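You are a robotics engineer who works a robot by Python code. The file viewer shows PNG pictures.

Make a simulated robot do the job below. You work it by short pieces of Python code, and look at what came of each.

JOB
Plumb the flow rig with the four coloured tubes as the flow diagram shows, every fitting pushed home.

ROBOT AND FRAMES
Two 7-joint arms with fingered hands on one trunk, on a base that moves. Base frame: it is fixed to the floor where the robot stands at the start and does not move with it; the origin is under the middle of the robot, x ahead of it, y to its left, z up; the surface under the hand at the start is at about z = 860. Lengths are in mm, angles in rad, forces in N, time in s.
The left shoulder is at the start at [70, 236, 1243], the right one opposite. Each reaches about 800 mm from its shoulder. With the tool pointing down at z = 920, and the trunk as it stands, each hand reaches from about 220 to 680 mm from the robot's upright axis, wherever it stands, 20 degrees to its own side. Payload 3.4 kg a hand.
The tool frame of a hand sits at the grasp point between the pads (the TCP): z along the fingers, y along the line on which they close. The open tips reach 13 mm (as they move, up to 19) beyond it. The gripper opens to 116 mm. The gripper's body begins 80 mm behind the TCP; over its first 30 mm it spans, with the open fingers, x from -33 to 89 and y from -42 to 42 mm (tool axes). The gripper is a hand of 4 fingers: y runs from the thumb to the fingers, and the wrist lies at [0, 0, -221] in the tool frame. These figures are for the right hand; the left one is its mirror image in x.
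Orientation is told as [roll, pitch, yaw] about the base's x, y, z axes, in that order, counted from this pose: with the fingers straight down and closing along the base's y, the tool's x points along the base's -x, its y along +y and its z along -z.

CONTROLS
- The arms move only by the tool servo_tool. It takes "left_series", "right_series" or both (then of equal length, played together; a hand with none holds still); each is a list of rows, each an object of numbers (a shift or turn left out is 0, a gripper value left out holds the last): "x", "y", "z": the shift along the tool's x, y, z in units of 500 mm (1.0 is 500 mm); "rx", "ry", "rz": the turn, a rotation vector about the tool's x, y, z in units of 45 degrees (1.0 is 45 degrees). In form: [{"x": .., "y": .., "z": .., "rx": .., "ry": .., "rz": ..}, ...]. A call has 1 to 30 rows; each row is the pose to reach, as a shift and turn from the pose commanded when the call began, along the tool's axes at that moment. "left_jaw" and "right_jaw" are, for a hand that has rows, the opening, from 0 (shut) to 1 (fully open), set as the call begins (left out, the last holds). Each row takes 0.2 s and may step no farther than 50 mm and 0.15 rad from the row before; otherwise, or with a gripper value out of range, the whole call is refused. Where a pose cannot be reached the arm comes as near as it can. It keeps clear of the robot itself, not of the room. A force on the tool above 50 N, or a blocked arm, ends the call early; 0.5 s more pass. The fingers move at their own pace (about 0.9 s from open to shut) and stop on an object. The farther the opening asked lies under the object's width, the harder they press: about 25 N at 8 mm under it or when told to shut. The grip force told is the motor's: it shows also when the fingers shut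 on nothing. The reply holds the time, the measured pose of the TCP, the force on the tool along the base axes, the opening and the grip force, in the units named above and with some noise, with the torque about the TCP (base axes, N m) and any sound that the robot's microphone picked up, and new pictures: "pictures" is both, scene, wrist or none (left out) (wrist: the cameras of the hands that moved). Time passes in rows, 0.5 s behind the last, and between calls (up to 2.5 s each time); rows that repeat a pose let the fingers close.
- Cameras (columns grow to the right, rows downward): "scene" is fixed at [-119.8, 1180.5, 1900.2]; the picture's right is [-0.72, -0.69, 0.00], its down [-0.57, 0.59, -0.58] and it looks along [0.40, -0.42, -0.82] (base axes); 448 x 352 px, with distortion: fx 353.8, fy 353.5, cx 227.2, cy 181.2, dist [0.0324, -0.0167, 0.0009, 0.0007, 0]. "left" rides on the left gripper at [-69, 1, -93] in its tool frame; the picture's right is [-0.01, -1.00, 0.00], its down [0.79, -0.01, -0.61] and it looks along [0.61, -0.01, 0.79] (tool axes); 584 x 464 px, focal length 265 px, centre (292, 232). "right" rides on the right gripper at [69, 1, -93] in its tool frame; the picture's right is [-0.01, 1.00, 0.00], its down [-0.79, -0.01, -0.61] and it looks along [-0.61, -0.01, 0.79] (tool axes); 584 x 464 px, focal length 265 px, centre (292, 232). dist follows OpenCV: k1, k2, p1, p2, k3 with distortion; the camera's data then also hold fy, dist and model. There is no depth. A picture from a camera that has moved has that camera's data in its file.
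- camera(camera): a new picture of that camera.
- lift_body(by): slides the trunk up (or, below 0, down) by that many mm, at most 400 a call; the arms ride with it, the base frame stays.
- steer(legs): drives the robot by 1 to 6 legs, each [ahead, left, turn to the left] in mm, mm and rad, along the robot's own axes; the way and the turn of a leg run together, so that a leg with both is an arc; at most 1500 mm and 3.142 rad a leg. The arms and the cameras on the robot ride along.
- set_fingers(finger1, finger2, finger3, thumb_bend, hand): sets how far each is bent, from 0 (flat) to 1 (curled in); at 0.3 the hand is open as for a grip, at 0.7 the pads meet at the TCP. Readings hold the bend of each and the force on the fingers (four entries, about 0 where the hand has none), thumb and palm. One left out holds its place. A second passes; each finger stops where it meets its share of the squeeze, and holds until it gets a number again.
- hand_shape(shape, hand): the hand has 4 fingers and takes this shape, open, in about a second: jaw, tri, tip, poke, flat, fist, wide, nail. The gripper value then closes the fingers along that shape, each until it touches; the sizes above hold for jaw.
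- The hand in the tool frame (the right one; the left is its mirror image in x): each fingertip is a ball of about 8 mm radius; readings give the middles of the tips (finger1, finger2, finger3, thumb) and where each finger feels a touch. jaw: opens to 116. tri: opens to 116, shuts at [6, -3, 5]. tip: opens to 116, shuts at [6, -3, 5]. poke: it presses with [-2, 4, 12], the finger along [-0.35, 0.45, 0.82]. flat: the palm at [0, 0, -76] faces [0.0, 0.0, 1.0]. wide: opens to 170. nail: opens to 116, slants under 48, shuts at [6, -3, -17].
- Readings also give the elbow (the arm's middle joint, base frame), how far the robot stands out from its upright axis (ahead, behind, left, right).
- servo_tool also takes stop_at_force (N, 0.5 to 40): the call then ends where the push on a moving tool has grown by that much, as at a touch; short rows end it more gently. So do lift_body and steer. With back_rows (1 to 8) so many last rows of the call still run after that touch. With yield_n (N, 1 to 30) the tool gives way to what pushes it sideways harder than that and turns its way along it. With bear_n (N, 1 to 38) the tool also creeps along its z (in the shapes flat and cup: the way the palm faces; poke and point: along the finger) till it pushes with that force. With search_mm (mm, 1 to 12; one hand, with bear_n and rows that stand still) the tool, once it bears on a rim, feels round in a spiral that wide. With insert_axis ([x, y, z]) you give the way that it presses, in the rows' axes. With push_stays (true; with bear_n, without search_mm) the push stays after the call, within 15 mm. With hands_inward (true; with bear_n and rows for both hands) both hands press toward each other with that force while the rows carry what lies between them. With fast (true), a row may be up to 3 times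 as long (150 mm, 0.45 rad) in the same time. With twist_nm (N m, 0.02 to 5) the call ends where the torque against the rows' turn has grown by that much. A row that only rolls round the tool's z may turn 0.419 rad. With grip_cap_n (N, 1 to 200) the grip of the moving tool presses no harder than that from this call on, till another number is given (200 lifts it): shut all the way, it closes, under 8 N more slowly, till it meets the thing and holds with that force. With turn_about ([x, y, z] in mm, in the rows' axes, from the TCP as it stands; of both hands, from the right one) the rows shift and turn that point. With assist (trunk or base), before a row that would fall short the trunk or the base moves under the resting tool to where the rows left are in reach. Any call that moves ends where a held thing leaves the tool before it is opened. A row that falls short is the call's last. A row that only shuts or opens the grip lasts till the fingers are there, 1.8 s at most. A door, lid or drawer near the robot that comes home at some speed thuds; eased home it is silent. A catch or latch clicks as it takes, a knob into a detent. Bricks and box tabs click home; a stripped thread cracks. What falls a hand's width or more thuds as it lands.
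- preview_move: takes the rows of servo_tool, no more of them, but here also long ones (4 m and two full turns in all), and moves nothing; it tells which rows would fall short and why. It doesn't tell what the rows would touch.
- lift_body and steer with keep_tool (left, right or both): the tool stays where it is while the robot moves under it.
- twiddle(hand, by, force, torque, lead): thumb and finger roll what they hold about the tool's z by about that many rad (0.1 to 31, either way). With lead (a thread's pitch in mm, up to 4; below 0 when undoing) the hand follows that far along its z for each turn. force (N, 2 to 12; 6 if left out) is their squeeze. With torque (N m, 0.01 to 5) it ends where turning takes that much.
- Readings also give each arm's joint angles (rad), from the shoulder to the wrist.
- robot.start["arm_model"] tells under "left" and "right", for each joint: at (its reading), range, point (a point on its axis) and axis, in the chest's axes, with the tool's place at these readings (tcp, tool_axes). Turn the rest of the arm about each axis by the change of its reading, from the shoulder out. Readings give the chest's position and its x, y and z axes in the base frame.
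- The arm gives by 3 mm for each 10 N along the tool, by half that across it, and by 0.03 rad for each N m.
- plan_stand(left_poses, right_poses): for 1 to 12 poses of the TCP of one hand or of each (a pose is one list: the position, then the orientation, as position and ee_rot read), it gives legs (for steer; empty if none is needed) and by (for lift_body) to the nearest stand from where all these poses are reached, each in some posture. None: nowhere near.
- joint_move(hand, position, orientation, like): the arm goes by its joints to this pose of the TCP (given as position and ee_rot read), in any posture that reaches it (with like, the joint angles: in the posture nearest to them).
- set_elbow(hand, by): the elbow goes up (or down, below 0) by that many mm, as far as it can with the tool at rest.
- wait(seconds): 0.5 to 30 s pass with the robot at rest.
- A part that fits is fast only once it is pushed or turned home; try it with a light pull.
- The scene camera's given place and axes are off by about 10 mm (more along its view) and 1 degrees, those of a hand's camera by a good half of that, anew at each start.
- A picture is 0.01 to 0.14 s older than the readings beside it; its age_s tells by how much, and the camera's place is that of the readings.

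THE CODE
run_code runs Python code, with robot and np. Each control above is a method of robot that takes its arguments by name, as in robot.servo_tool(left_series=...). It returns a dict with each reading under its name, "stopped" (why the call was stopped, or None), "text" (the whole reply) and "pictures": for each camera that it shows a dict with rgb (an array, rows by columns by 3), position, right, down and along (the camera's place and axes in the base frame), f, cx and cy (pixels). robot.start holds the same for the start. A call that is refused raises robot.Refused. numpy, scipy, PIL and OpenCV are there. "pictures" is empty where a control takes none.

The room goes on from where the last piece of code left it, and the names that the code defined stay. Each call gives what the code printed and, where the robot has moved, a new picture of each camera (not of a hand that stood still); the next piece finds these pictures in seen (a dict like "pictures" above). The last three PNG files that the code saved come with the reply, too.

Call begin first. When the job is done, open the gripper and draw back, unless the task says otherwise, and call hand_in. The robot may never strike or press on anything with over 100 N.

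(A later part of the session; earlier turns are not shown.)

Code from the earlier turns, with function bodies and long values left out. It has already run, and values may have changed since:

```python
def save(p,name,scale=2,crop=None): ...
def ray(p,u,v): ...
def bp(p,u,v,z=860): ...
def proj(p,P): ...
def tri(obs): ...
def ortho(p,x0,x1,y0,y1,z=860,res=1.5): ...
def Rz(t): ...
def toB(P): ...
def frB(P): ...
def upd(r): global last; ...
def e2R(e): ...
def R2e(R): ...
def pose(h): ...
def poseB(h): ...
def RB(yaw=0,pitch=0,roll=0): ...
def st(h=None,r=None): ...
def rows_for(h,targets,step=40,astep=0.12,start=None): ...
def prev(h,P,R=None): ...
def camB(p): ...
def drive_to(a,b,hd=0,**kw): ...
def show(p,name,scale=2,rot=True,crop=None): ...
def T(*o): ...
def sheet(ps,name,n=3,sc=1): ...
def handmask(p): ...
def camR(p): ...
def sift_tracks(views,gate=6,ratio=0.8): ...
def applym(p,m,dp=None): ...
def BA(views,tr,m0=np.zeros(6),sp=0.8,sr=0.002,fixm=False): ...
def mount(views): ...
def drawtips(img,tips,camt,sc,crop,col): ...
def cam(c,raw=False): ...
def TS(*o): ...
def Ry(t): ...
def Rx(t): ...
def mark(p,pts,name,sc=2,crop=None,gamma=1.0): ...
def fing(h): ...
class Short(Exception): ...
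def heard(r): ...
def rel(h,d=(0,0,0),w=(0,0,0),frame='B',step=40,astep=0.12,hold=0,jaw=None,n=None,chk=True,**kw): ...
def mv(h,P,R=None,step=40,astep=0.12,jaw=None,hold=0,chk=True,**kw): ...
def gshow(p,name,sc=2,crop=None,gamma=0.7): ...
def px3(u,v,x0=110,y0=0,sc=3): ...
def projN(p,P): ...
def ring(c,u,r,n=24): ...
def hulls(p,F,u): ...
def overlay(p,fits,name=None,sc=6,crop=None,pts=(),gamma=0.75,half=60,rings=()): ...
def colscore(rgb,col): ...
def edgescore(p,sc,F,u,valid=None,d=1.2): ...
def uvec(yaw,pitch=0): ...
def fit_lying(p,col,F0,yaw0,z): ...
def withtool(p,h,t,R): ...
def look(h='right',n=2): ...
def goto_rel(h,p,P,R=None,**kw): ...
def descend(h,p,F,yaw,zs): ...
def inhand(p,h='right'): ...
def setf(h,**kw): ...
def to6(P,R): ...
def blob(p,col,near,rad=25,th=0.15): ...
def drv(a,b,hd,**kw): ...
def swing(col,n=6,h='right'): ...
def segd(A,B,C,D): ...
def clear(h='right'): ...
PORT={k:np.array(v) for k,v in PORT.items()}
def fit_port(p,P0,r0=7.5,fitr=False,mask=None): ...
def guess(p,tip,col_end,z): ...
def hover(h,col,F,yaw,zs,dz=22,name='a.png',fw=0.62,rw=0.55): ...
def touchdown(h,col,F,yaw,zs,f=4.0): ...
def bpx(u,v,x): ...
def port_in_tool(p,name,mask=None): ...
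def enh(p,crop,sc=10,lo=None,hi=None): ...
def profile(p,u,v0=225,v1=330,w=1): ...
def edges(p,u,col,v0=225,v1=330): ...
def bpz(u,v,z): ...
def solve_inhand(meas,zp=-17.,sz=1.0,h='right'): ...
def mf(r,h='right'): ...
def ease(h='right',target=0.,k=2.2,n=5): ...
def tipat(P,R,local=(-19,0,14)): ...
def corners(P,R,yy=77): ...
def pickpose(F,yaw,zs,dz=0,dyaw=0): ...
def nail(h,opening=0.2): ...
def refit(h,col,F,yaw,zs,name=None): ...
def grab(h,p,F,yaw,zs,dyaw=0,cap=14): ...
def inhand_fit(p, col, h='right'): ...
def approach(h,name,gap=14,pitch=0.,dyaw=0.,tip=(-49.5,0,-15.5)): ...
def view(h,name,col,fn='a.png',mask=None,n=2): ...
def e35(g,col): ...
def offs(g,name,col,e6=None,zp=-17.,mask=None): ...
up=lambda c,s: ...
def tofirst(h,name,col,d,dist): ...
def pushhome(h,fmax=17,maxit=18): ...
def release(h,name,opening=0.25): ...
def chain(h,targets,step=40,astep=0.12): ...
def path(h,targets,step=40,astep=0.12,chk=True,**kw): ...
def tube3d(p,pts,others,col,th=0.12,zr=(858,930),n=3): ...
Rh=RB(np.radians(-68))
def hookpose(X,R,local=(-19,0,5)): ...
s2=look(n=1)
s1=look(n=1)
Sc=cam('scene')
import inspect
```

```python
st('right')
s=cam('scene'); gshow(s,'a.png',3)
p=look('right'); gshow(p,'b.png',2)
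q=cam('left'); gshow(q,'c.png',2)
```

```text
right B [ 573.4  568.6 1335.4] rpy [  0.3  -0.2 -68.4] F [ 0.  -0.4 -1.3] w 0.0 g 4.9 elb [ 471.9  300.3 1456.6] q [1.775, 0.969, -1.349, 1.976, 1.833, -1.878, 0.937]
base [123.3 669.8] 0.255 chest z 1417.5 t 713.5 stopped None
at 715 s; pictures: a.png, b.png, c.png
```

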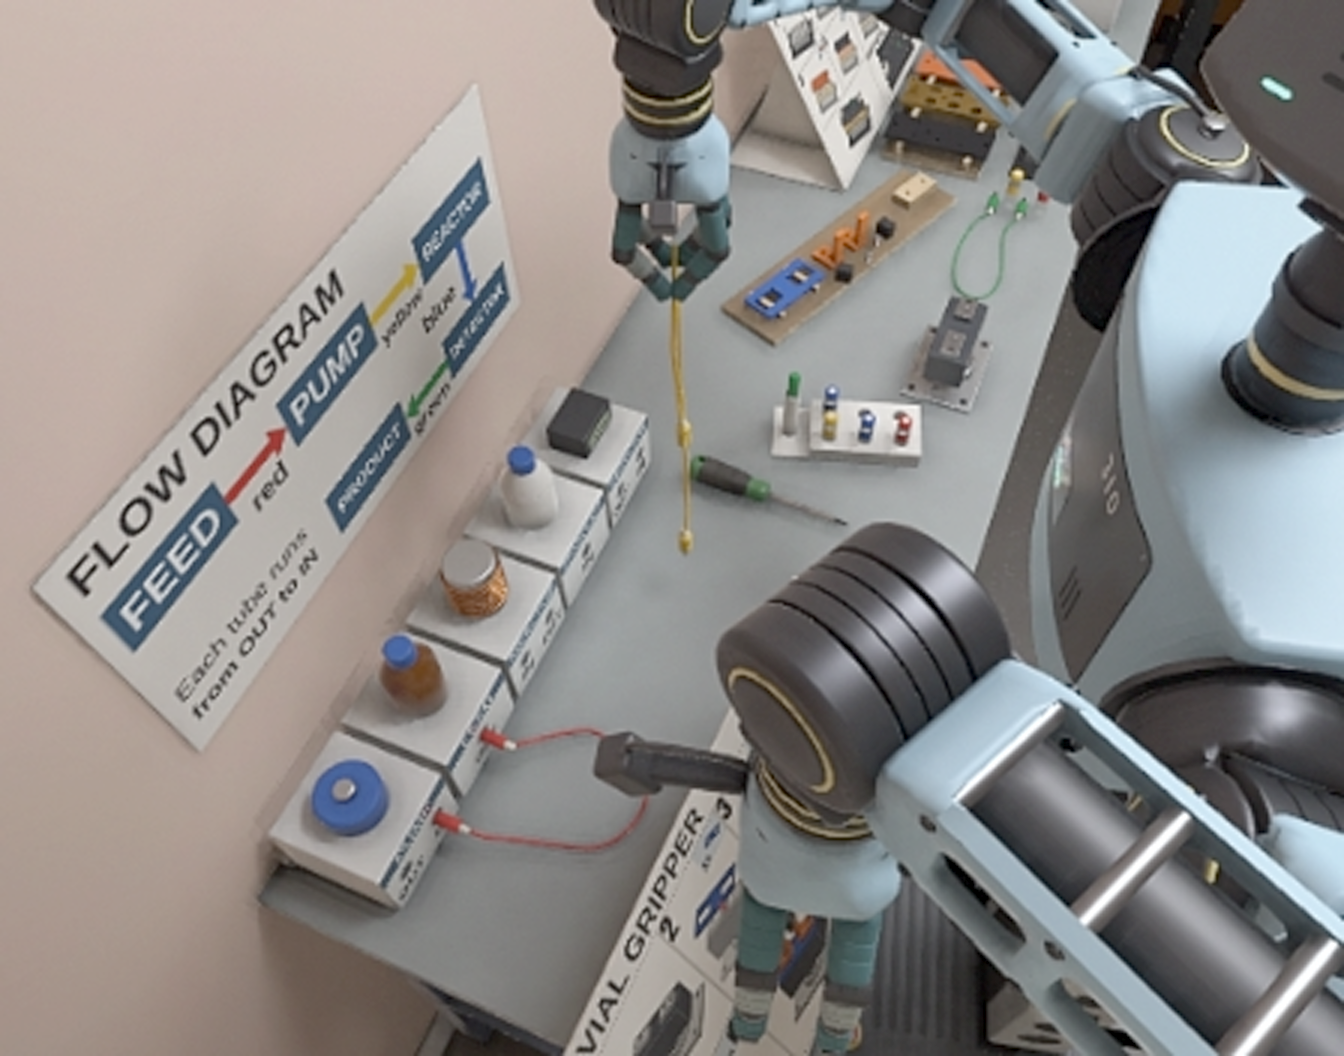

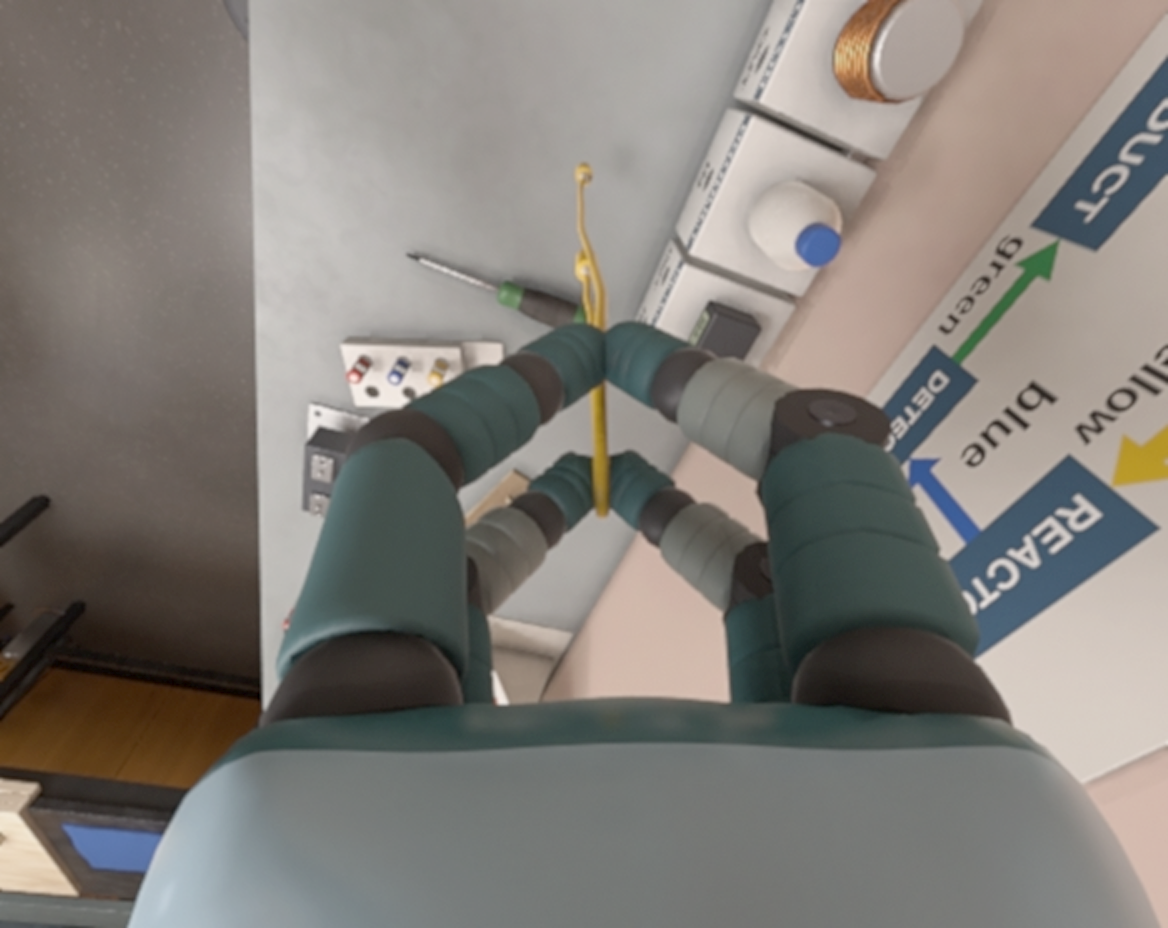

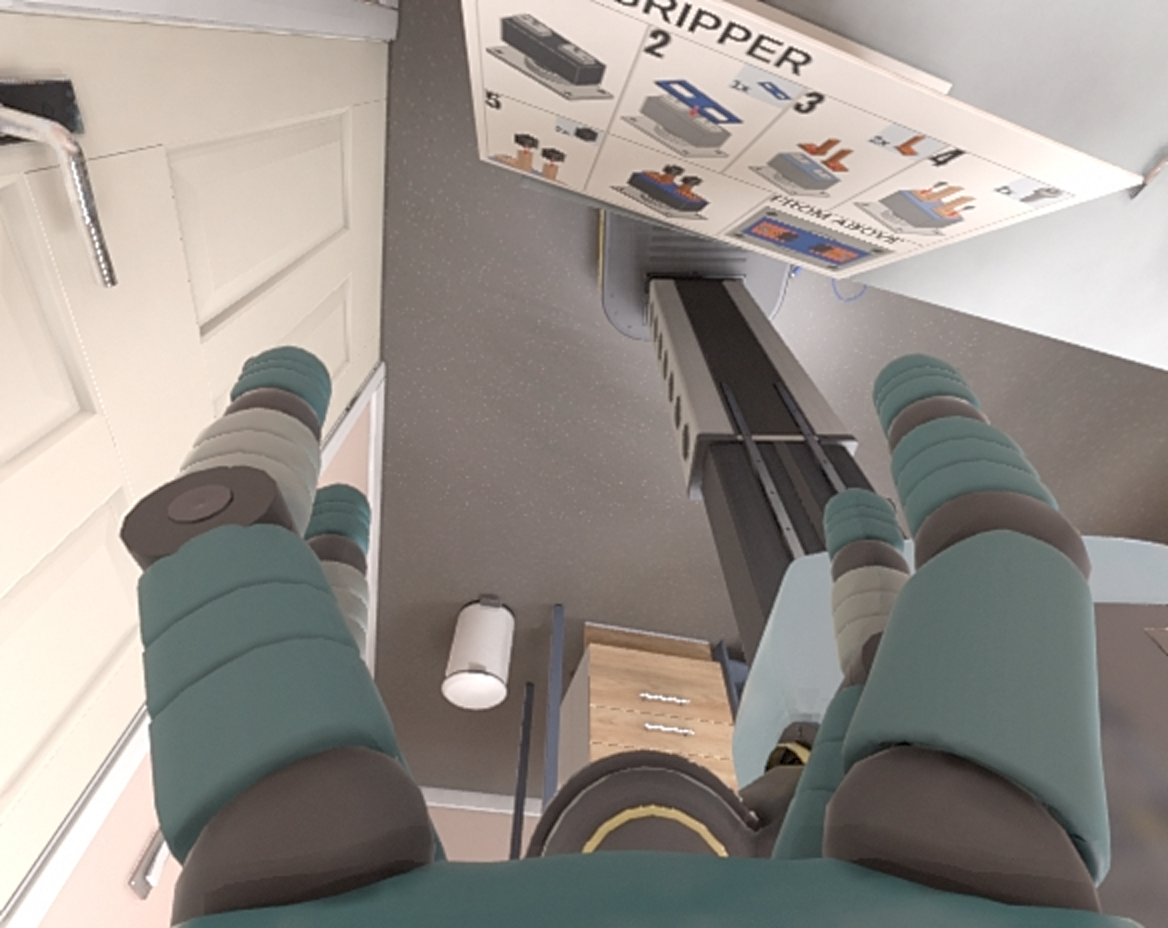

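```python
print(tri([(s,686/3,552/3),(p,584/2,170/2)]), tri([(s,684/3,440/3),(p,583/2,262/2)]))
P0,R0=poseB('right'); print(P0+R0@[-19,0,5])
clear('right')
```

```text
(array([ 559.1,  572.4, 1003.9]), [8.9, 8.9]) (array([ 567.2,  553.4, 1155.2]), [6.5, 6.5])
[ 580.4  550.9 1330.5]
card clearance upper/fore/hand/cam [395, 456, 280, 332] reach 366
at 715 s; pictures: none, as the robot has not moved
```

```python
for z in (900,930,960,990,1020,1060,1100,1140): print(z,bp(s,686/3,552/3,z),bp(p,584/2,170/2,z),'|',bp(s,684/3,440/3,z),bp(p,583/2,262/2,z))
print(proj(s,P0+R0@[-19,0,5])*3, proj(s,P0+R0@[19,0,5])*3, proj(s,PORT['feed'])*3)
```

```text
900 [578.8 502.2 900. ] [573.2 561.7 900. ] | [647.1 347.1 900. ] [600.5 485.5 900. ]
930 [570.7 521.5 930. ] [571.5 565.8 930. ] | [637. 371. 930.] [597.3 493.8 930. ]
960 [562.7 540.8 960. ] [569.8 569.9 960. ] | [626.9 395.  960. ] [594.1 502.1 960. ]
990 [554.7 560.1 990. ] [568.1 573.9 990. ] | [616.8 418.9 990. ] [590.9 510.4 990. ]
1020 [ 546.6  579.3 1020. ] [ 566.4  578.  1020. ] | [ 606.7  442.8 1020. ] [ 587.7  518.7 1020. ]
1060 [ 535.9  605.1 1060. ] [ 564.1  583.4 1060. ] | [ 593.3  474.8 1060. ] [ 583.4  529.7 1060. ]
1100 [ 525.2  630.8 1100. ] [ 561.9  588.9 1100. ] | [ 579.8  506.7 1100. ] [ 579.1  540.8 1100. ]
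1140 [ 514.4  656.5 1140. ] [ 559.6  594.3 1140. ] | [ 566.3  538.6 1140. ] [ 574.8  551.8 1140. ]
[662.1 287.4] [660.4 320.9] [464.4 767.5]
at 715 s; pictures: none, as the robot has not moved
```

```python
P0,R0=poseB('right')
rel('right',(40,50,-95),step=8,hold=6)
p1=look('right',1); s1=cam('scene')
rel('right',(-5,-2,-22),step=4)
rel('right',(-38,-18,-42),step=5,hold=2)
p2=look('right',1); s2=cam('scene')
st('right'); clear('right')
sheet([p1,p2],'a.png',2,1.5); gshow(s2,'b.png',4,(120,60,340,260))
```

```text
right B [ 571.7  600.3 1176.5] rpy [  0.4  -0.2 -68.5] F [0.2 0.3 0.5] w 0.0 g 5.2 elb [ 480.8  307.1 1403.3] q [1.487, 0.937, -1.541, 2.059, 1.501, -1.56, 0.998]
base [123.3 669.8] 0.255 chest z 1417.3 t 725.9 stopped None
card clearance upper/fore/hand/cam [393, 320, 177, 194] reach 350
at 726 s; pictures: scene, right, a.png, b.png
```

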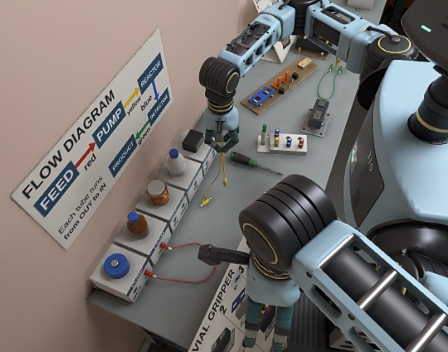

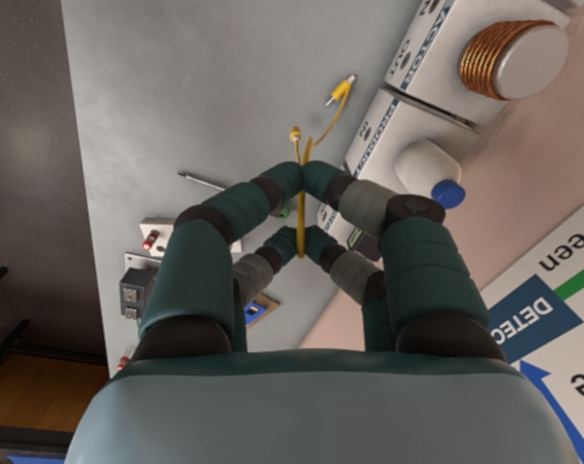

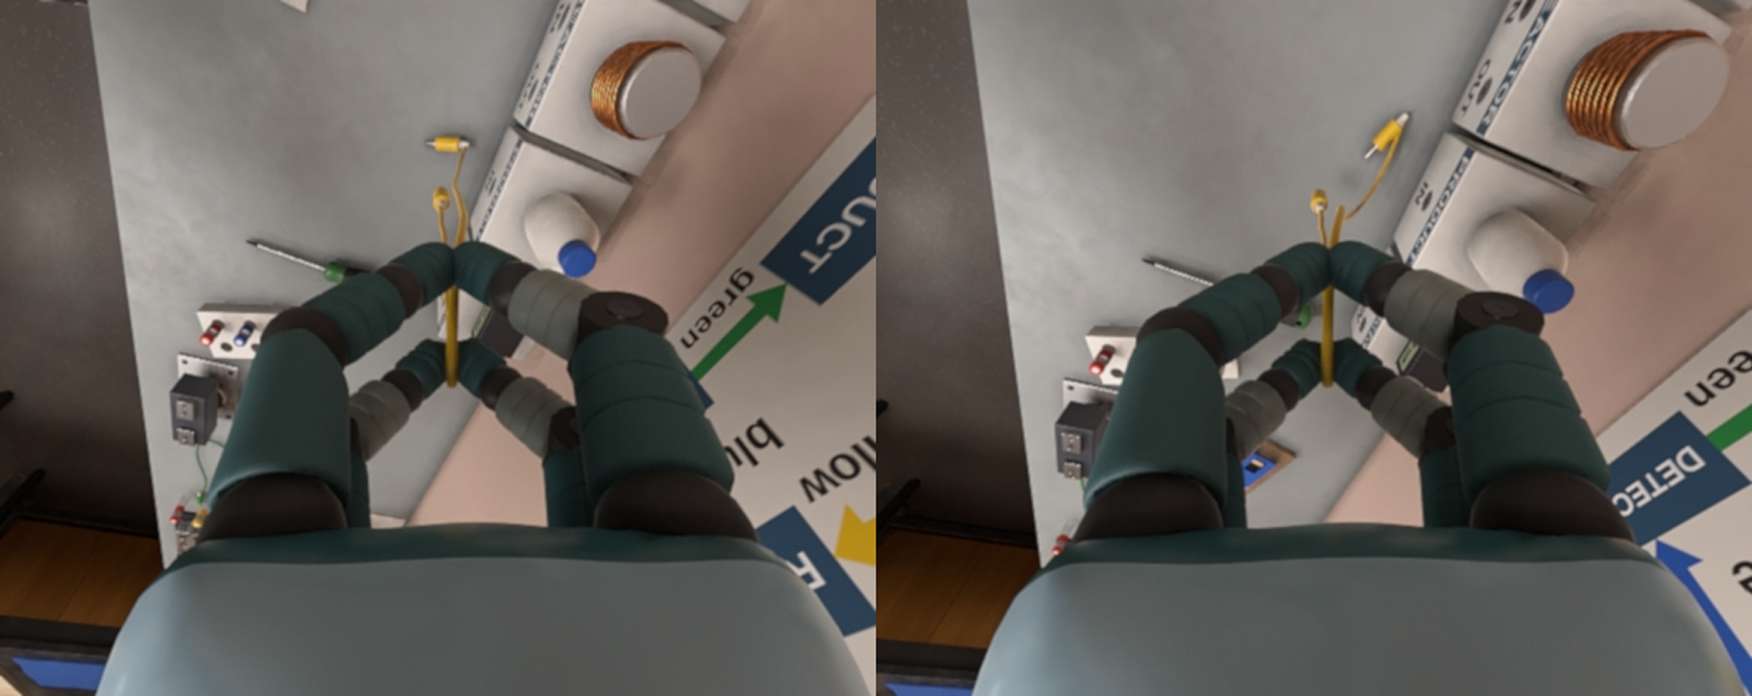

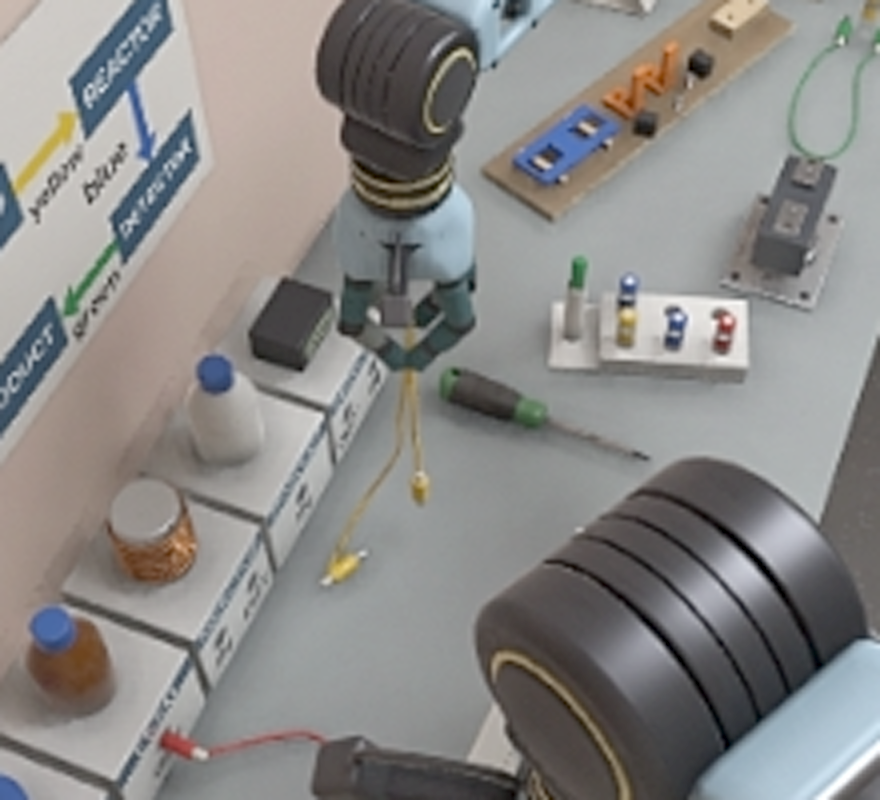

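```python
rel('right',(-60,-5,0),step=6,hold=1); p1=look('right',1)
rel('right',(-50,-10,0),step=6,hold=2); p2=look('right',1); s2=cam('scene')
st('right'); clear('right')
sheet([p1,p2],'a.png',2,1.5); gshow(s2,'b.png',4,(120,60,340,260))
```

```text
right B [ 461.7  582.4 1177.2] rpy [  0.4  -0.3 -68.5] F [-1.4  0.5  0.8] w 0.0 g 4.9 elb [ 458.5  280.5 1401.8] q [1.466, 1.065, -1.553, 2.482, 1.473, -1.567, 1.295]
base [123.3 669.8] 0.255 chest z 1420.0 t 732.0 stopped None
card clearance upper/fore/hand/cam [398, 289, 109, 147] reach 245
at 733 s; pictures: scene, right, a.png, b.png
```

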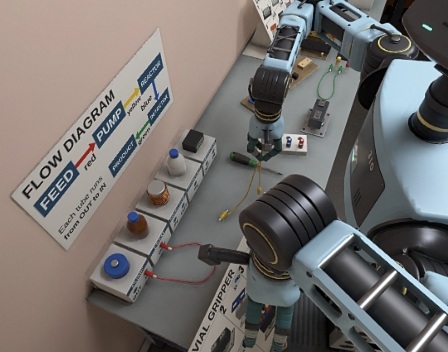

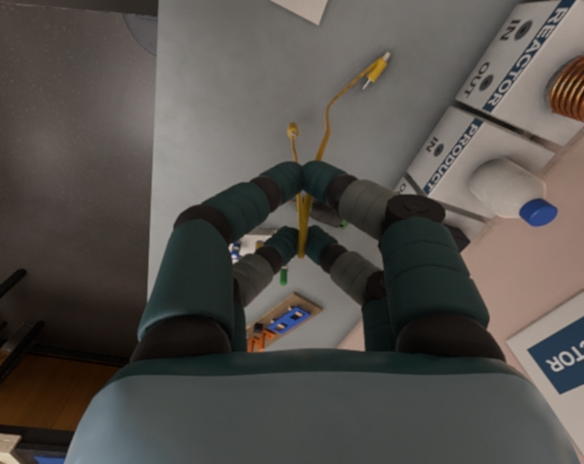

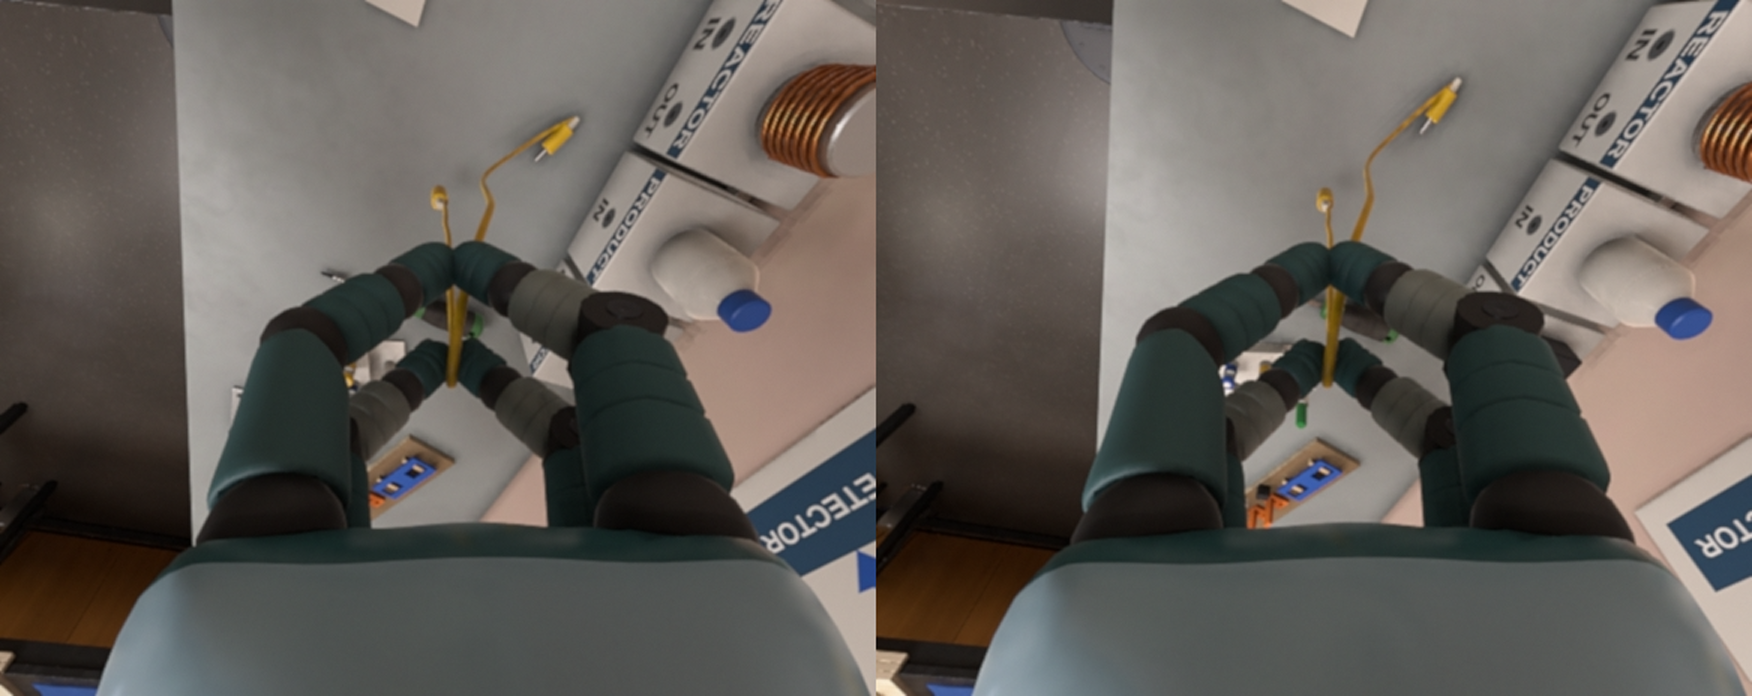

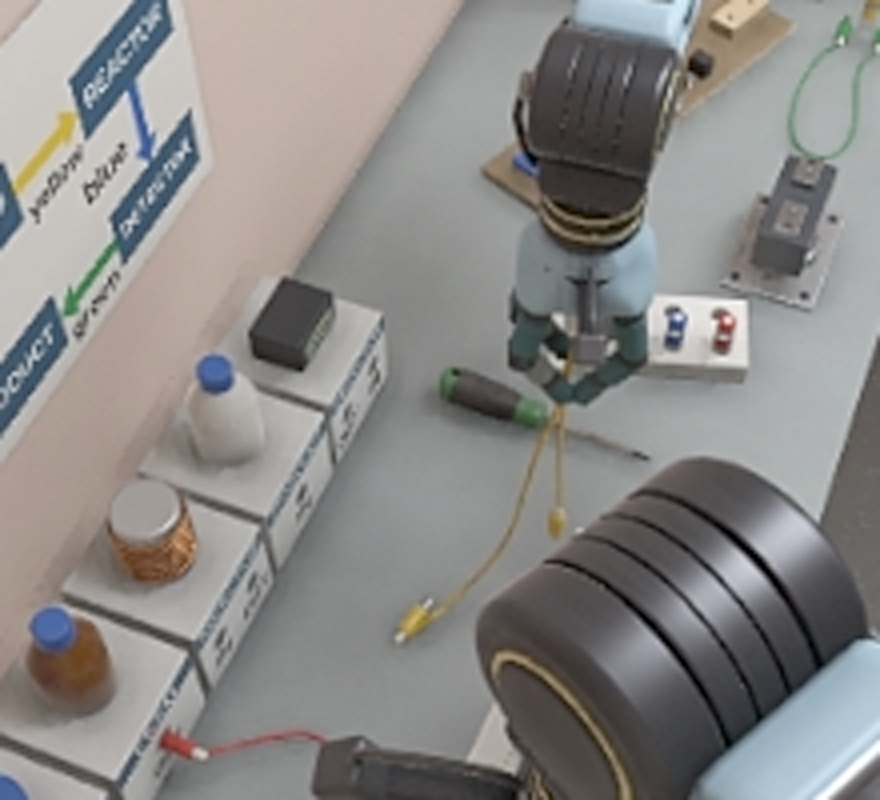

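```python
P0,R0=poseB('right')
mv('right',(545,640,1250),step=7); p1=look('right',1)
mv('right',(560,640,1300),step=5,hold=2); p2=look('right',1)
mv('right',(600,540,1300),step=5,hold=4); p3=look('right',1); s3=cam('scene')
st('right'); clear('right')
sheet([p1,p2,p3],'a.png',3,1); gshow(s3,'b.png',4,(120,60,340,260))
```

```text
right B [ 599.9  539.1 1299.4] rpy [  0.3  -0.1 -68.4] F [-0.1 -0.6 -0.4] w 0.0 g 5.2 elb [ 458.7  277.1 1441.3] q [1.684, 1.066, -1.381, 1.967, 1.73, -1.813, 0.803]
base [123.3 669.8] 0.255 chest z 1419.3 t 746.6 stopped None
card clearance upper/fore/hand/cam [397, 447, 283, 317] reach 371
at 748 s; pictures: scene, right, a.png, b.png
```

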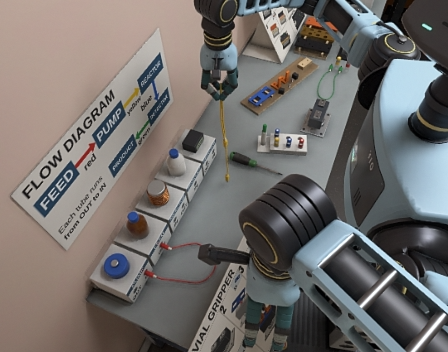

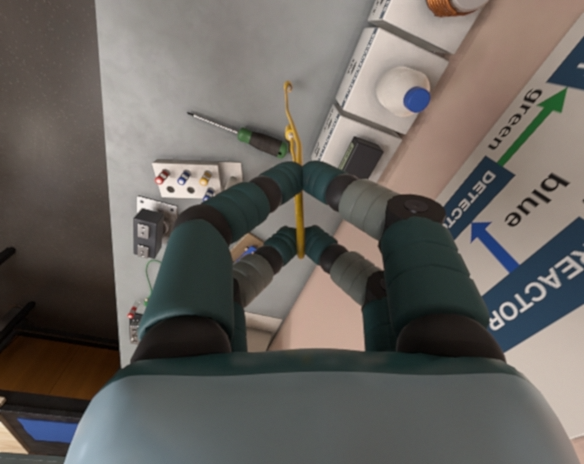

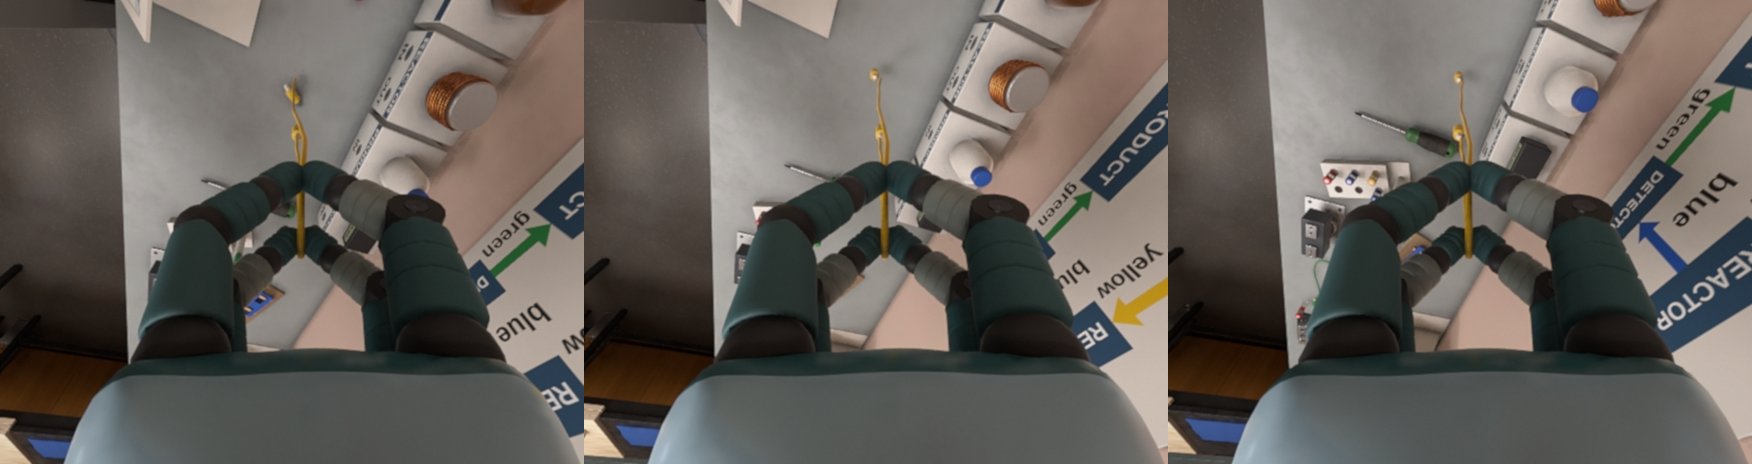

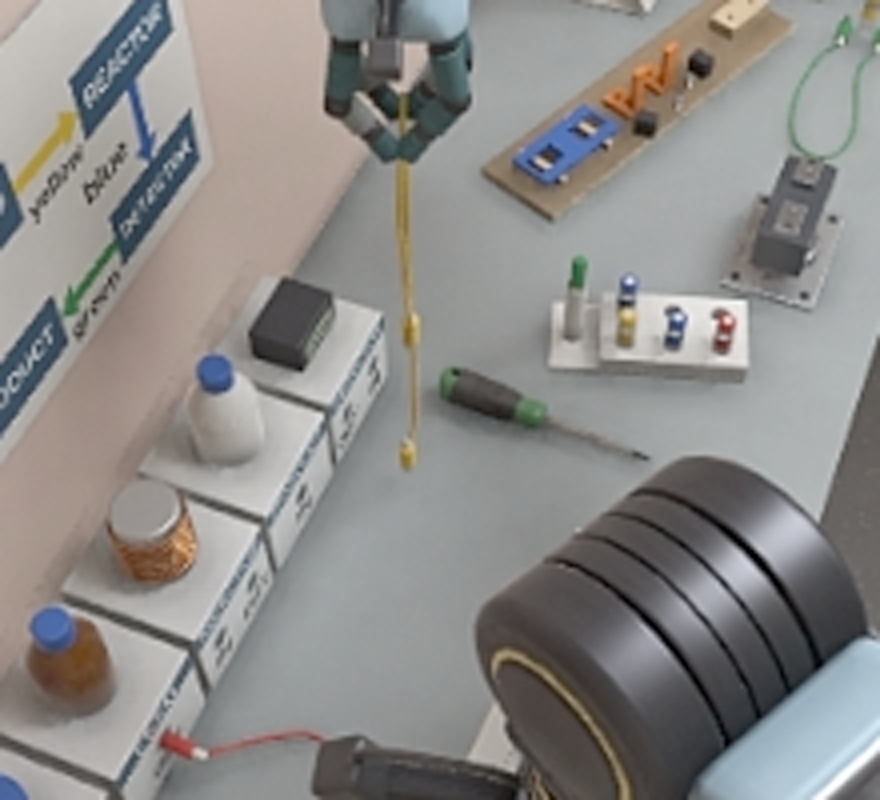

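```python
mv('right',(595,540,1270),step=4,hold=3); p1=look('right',1)
mv('right',(595,570,1258),step=4,hold=1); p2=look('right',1)
mv('right',(595,590,1228),step=4,hold=1); p3=look('right',1); s3=cam('scene')
st('right'); clear('right')
sheet([enh(q,(220,40,380,200),3) for q in (p1,p2,p3)],'a.png',3,1); gshow(s3,'b.png',4,(120,60,340,260))
```

```text
right B [ 594.6  591.5 1228.3] rpy [  0.3  -0.2 -68.4] F [ 0.3 -0.6  0. ] w 0.0 g 4.8 elb [ 479.1  308.6 1419.7] q [1.546, 0.934, -1.449, 1.977, 1.59, -1.67, 0.922]
base [123.3 669.8] 0.255 chest z 1419.3 t 759.1 stopped None
card clearance upper/fore/hand/cam [396, 376, 219, 248] reach 369
at 760 s; pictures: scene, right, a.png, b.png
```

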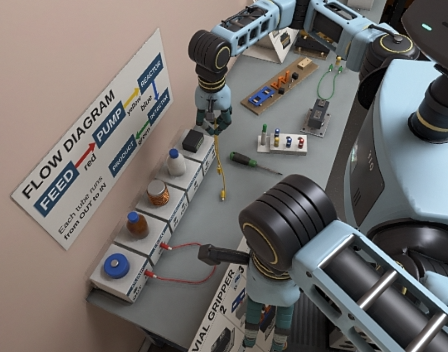

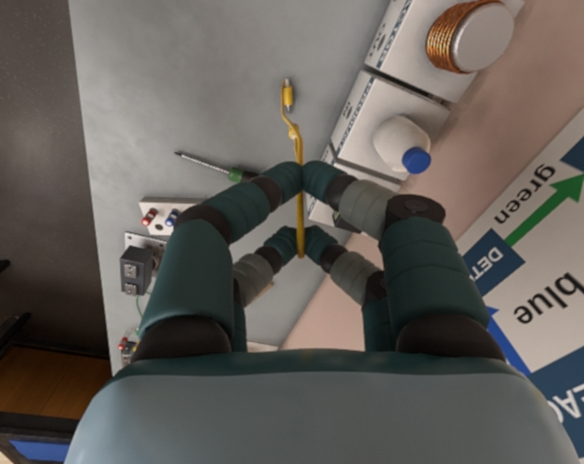

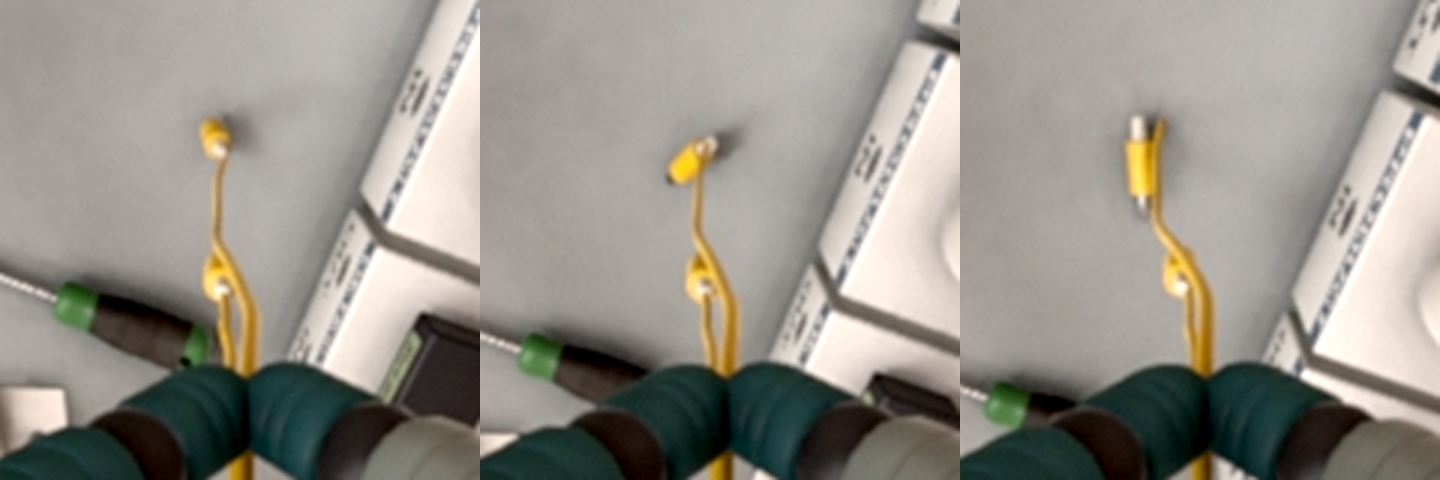

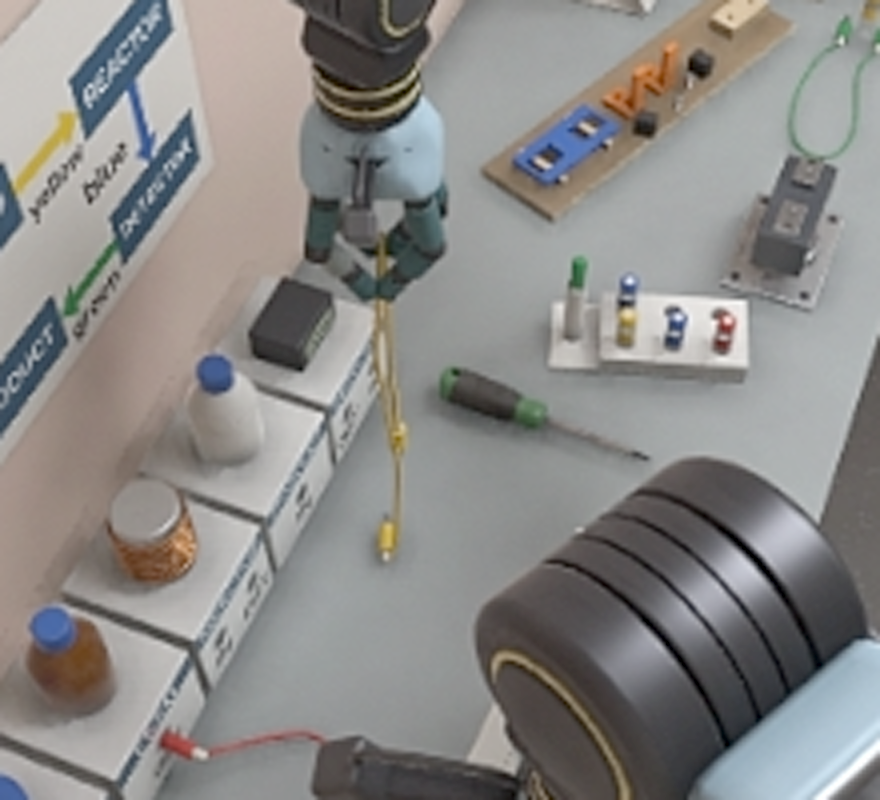

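```python
mv('right',(545,575,1175),step=5,hold=1); p1=look('right',1)
mv('right',(505,560,1130),step=5,hold=1); p2=look('right',1)
mv('right',(480,545,1095),step=5,hold=1); p3=look('right',1); s3=cam('scene')
st('right'); clear('right')
sheet([enh(q,(200,0,440,240),2.5) for q in (p1,p2,p3)],'a.png',3,1); gshow(s3,'b.png',4,(120,60,340,260))
```

```text
right B [ 479.6  546.6 1096.9] rpy [  0.4  -0.1 -68.4] F [-1.   0.5 -0.8] w 0.0 g 4.6 elb [ 429.9  251.6 1382.7] q [1.255, 1.196, -1.663, 2.402, 1.196, -1.401, 1.124]
base [123.3 669.8] 0.255 chest z 1422.4 t 773.8 stopped None
card clearance upper/fore/hand/cam [399, 235, 136, 93] reach 265
at 775 s; pictures: scene, right, a.png, b.png
```

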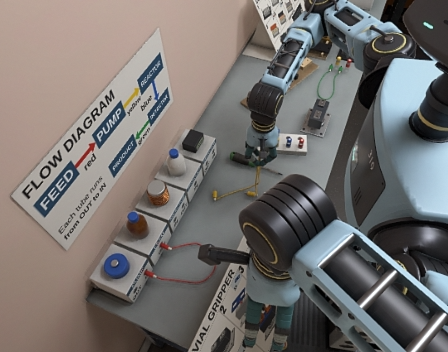

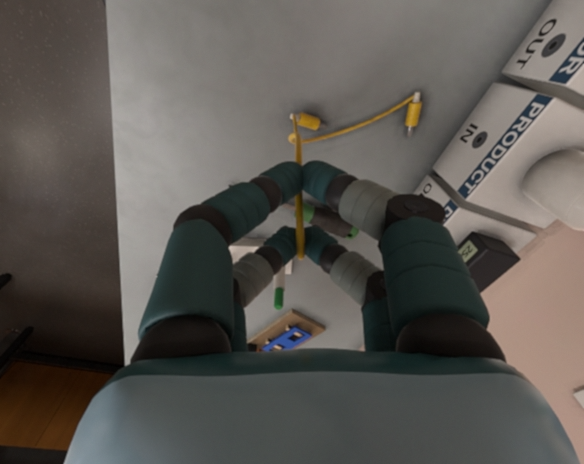

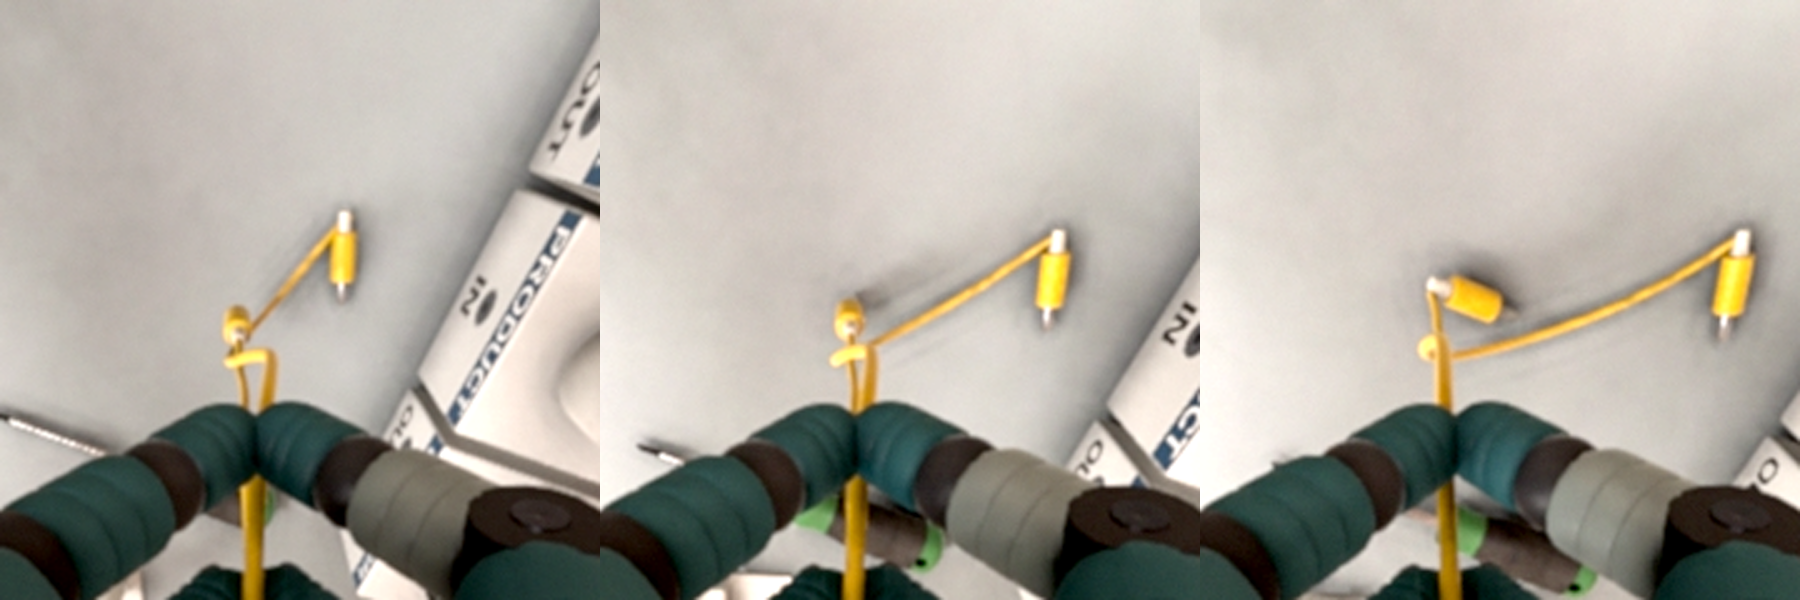

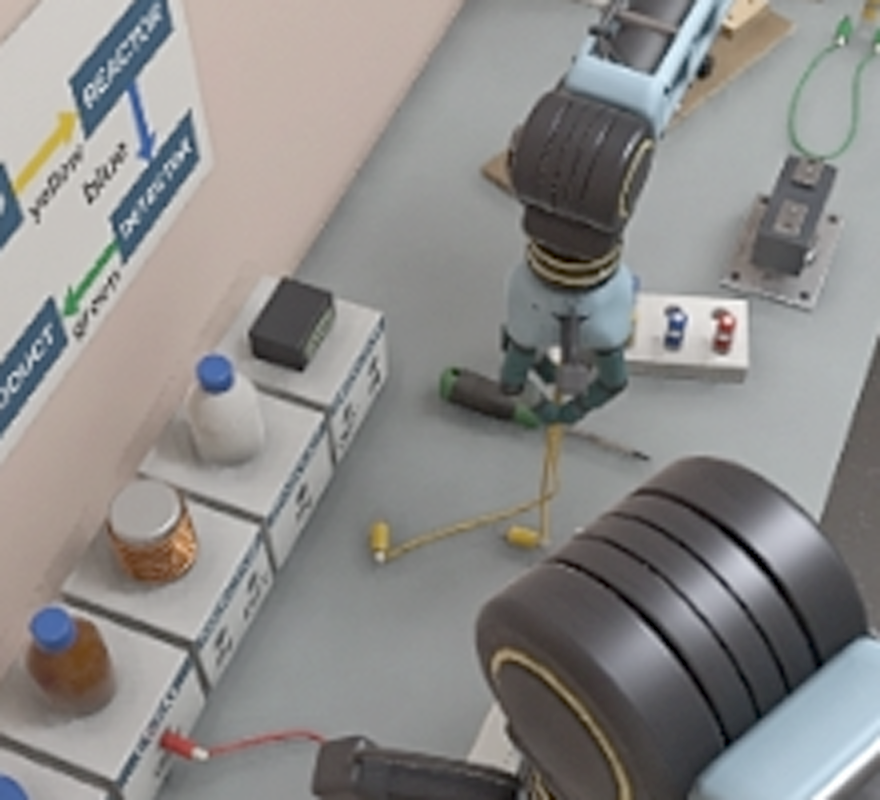

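```python
R=poseB('right')[1]
print(bp(p3,200+(1740-1200)/2.5,240/2.5,867),bp(p3,200+(1722-1200)/2.5,335/2.5,867),bp(p3,200+(1437-1200)/2.5,285/2.5,875),bp(p3,200+(1510-1200)/2.5,312/2.5,863))
chain('right',[((430,535,1040),R),((390,525,985),R),((360,520,930),R)],step=15)
```

```text
[605.6 605.6 867. ] [623.4 566.7 867. ] [481.3 541.3 875. ] [520.6 539.4 863. ]
16 every row is in reach
at 775 s; pictures: scene
```

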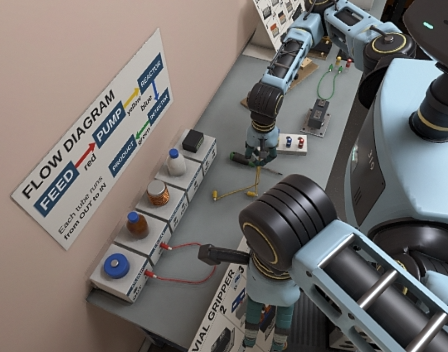

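```python
mv('right',(425,530,1085),step=5,hold=1); p1=look('right',1); clear('right')
mv('right',(385,520,1060),step=5,hold=1); p2=look('right',1); s3=cam('scene')
st('right'); clear('right')
sheet([enh(q,(240,0,520,240),2.5) for q in (p1,p2)],'a.png',2,1); gshow(s3,'b.png',4,(120,60,340,260))
```

```text
>> right hand out of reach, approached as far as the arm can: row 9 (row 9: joint 4 at its end (1 is at the shoulder); short by 7.0 mm and 0.0 rad)
right B [ 444.7  536.1 1086.9] rpy [ -0.1  -0.2 -68.4] F [-0.  -0.3 -0.2] w 0.0 g 4.7 elb [ 413.7  240.3 1377.5] q [1.196, 1.253, -1.702, 2.506, 1.103, -1.389, 1.182]
base [123.3 669.8] 0.255 chest z 1422.4 t 777.2 stopped None
Traceback (most recent call last):
  File "code118", line 2, in <module>
    mv('right',(425,530,1085),step=5,hold=1); p1=look('right',1); clear('right')
    ~~^^^^^^^^^^^^^^^^^^^^^^^^^^^^^^^^^^^^^^
  File "code26", line 35, in mv
    if r['stopped'] or np.linalg.norm(e)>7 or ea>0.05: st(h); raise Short(str(e)+str(ea))
                                                              ^^^^^^^^^^^^^^^^^^^^^^^^^^^
Short: [19.7  6.1  1.9]0.009219542993010104
at 778 s; pictures: scene, right
```

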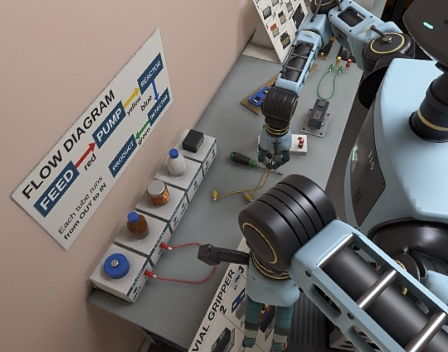

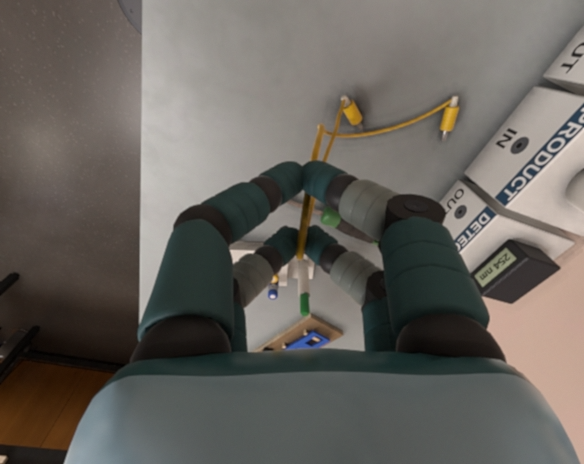

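```python
drv(53,668,0.255,stop_at_force=10)
p2=look('right',1); s3=cam('scene')
st('right'); clear('right')
gshow(p2,'a.png',4,(240,0,584,240)); gshow(s3,'b.png',4,(120,60,340,260))
```

```text
base [ 50.  662.9] 14.5 None
right B [ 372.1  534.4 1087.2] rpy [ -0.1  -0.2 -68.4] F [1.2 0.4 0.6] w 0.0 g 5.5 elb [ 341.2  239.  1376.8] q [1.197, 1.251, -1.7, 2.506, 1.105, -1.391, 1.183]
base [ 50.  662.9] 0.253 chest z 1421.3 t 779.8 stopped None
card clearance upper/fore/hand/cam [435, 230, 139, 111] reach 239
at 780 s; pictures: scene, right, left, a.png, b.png
```

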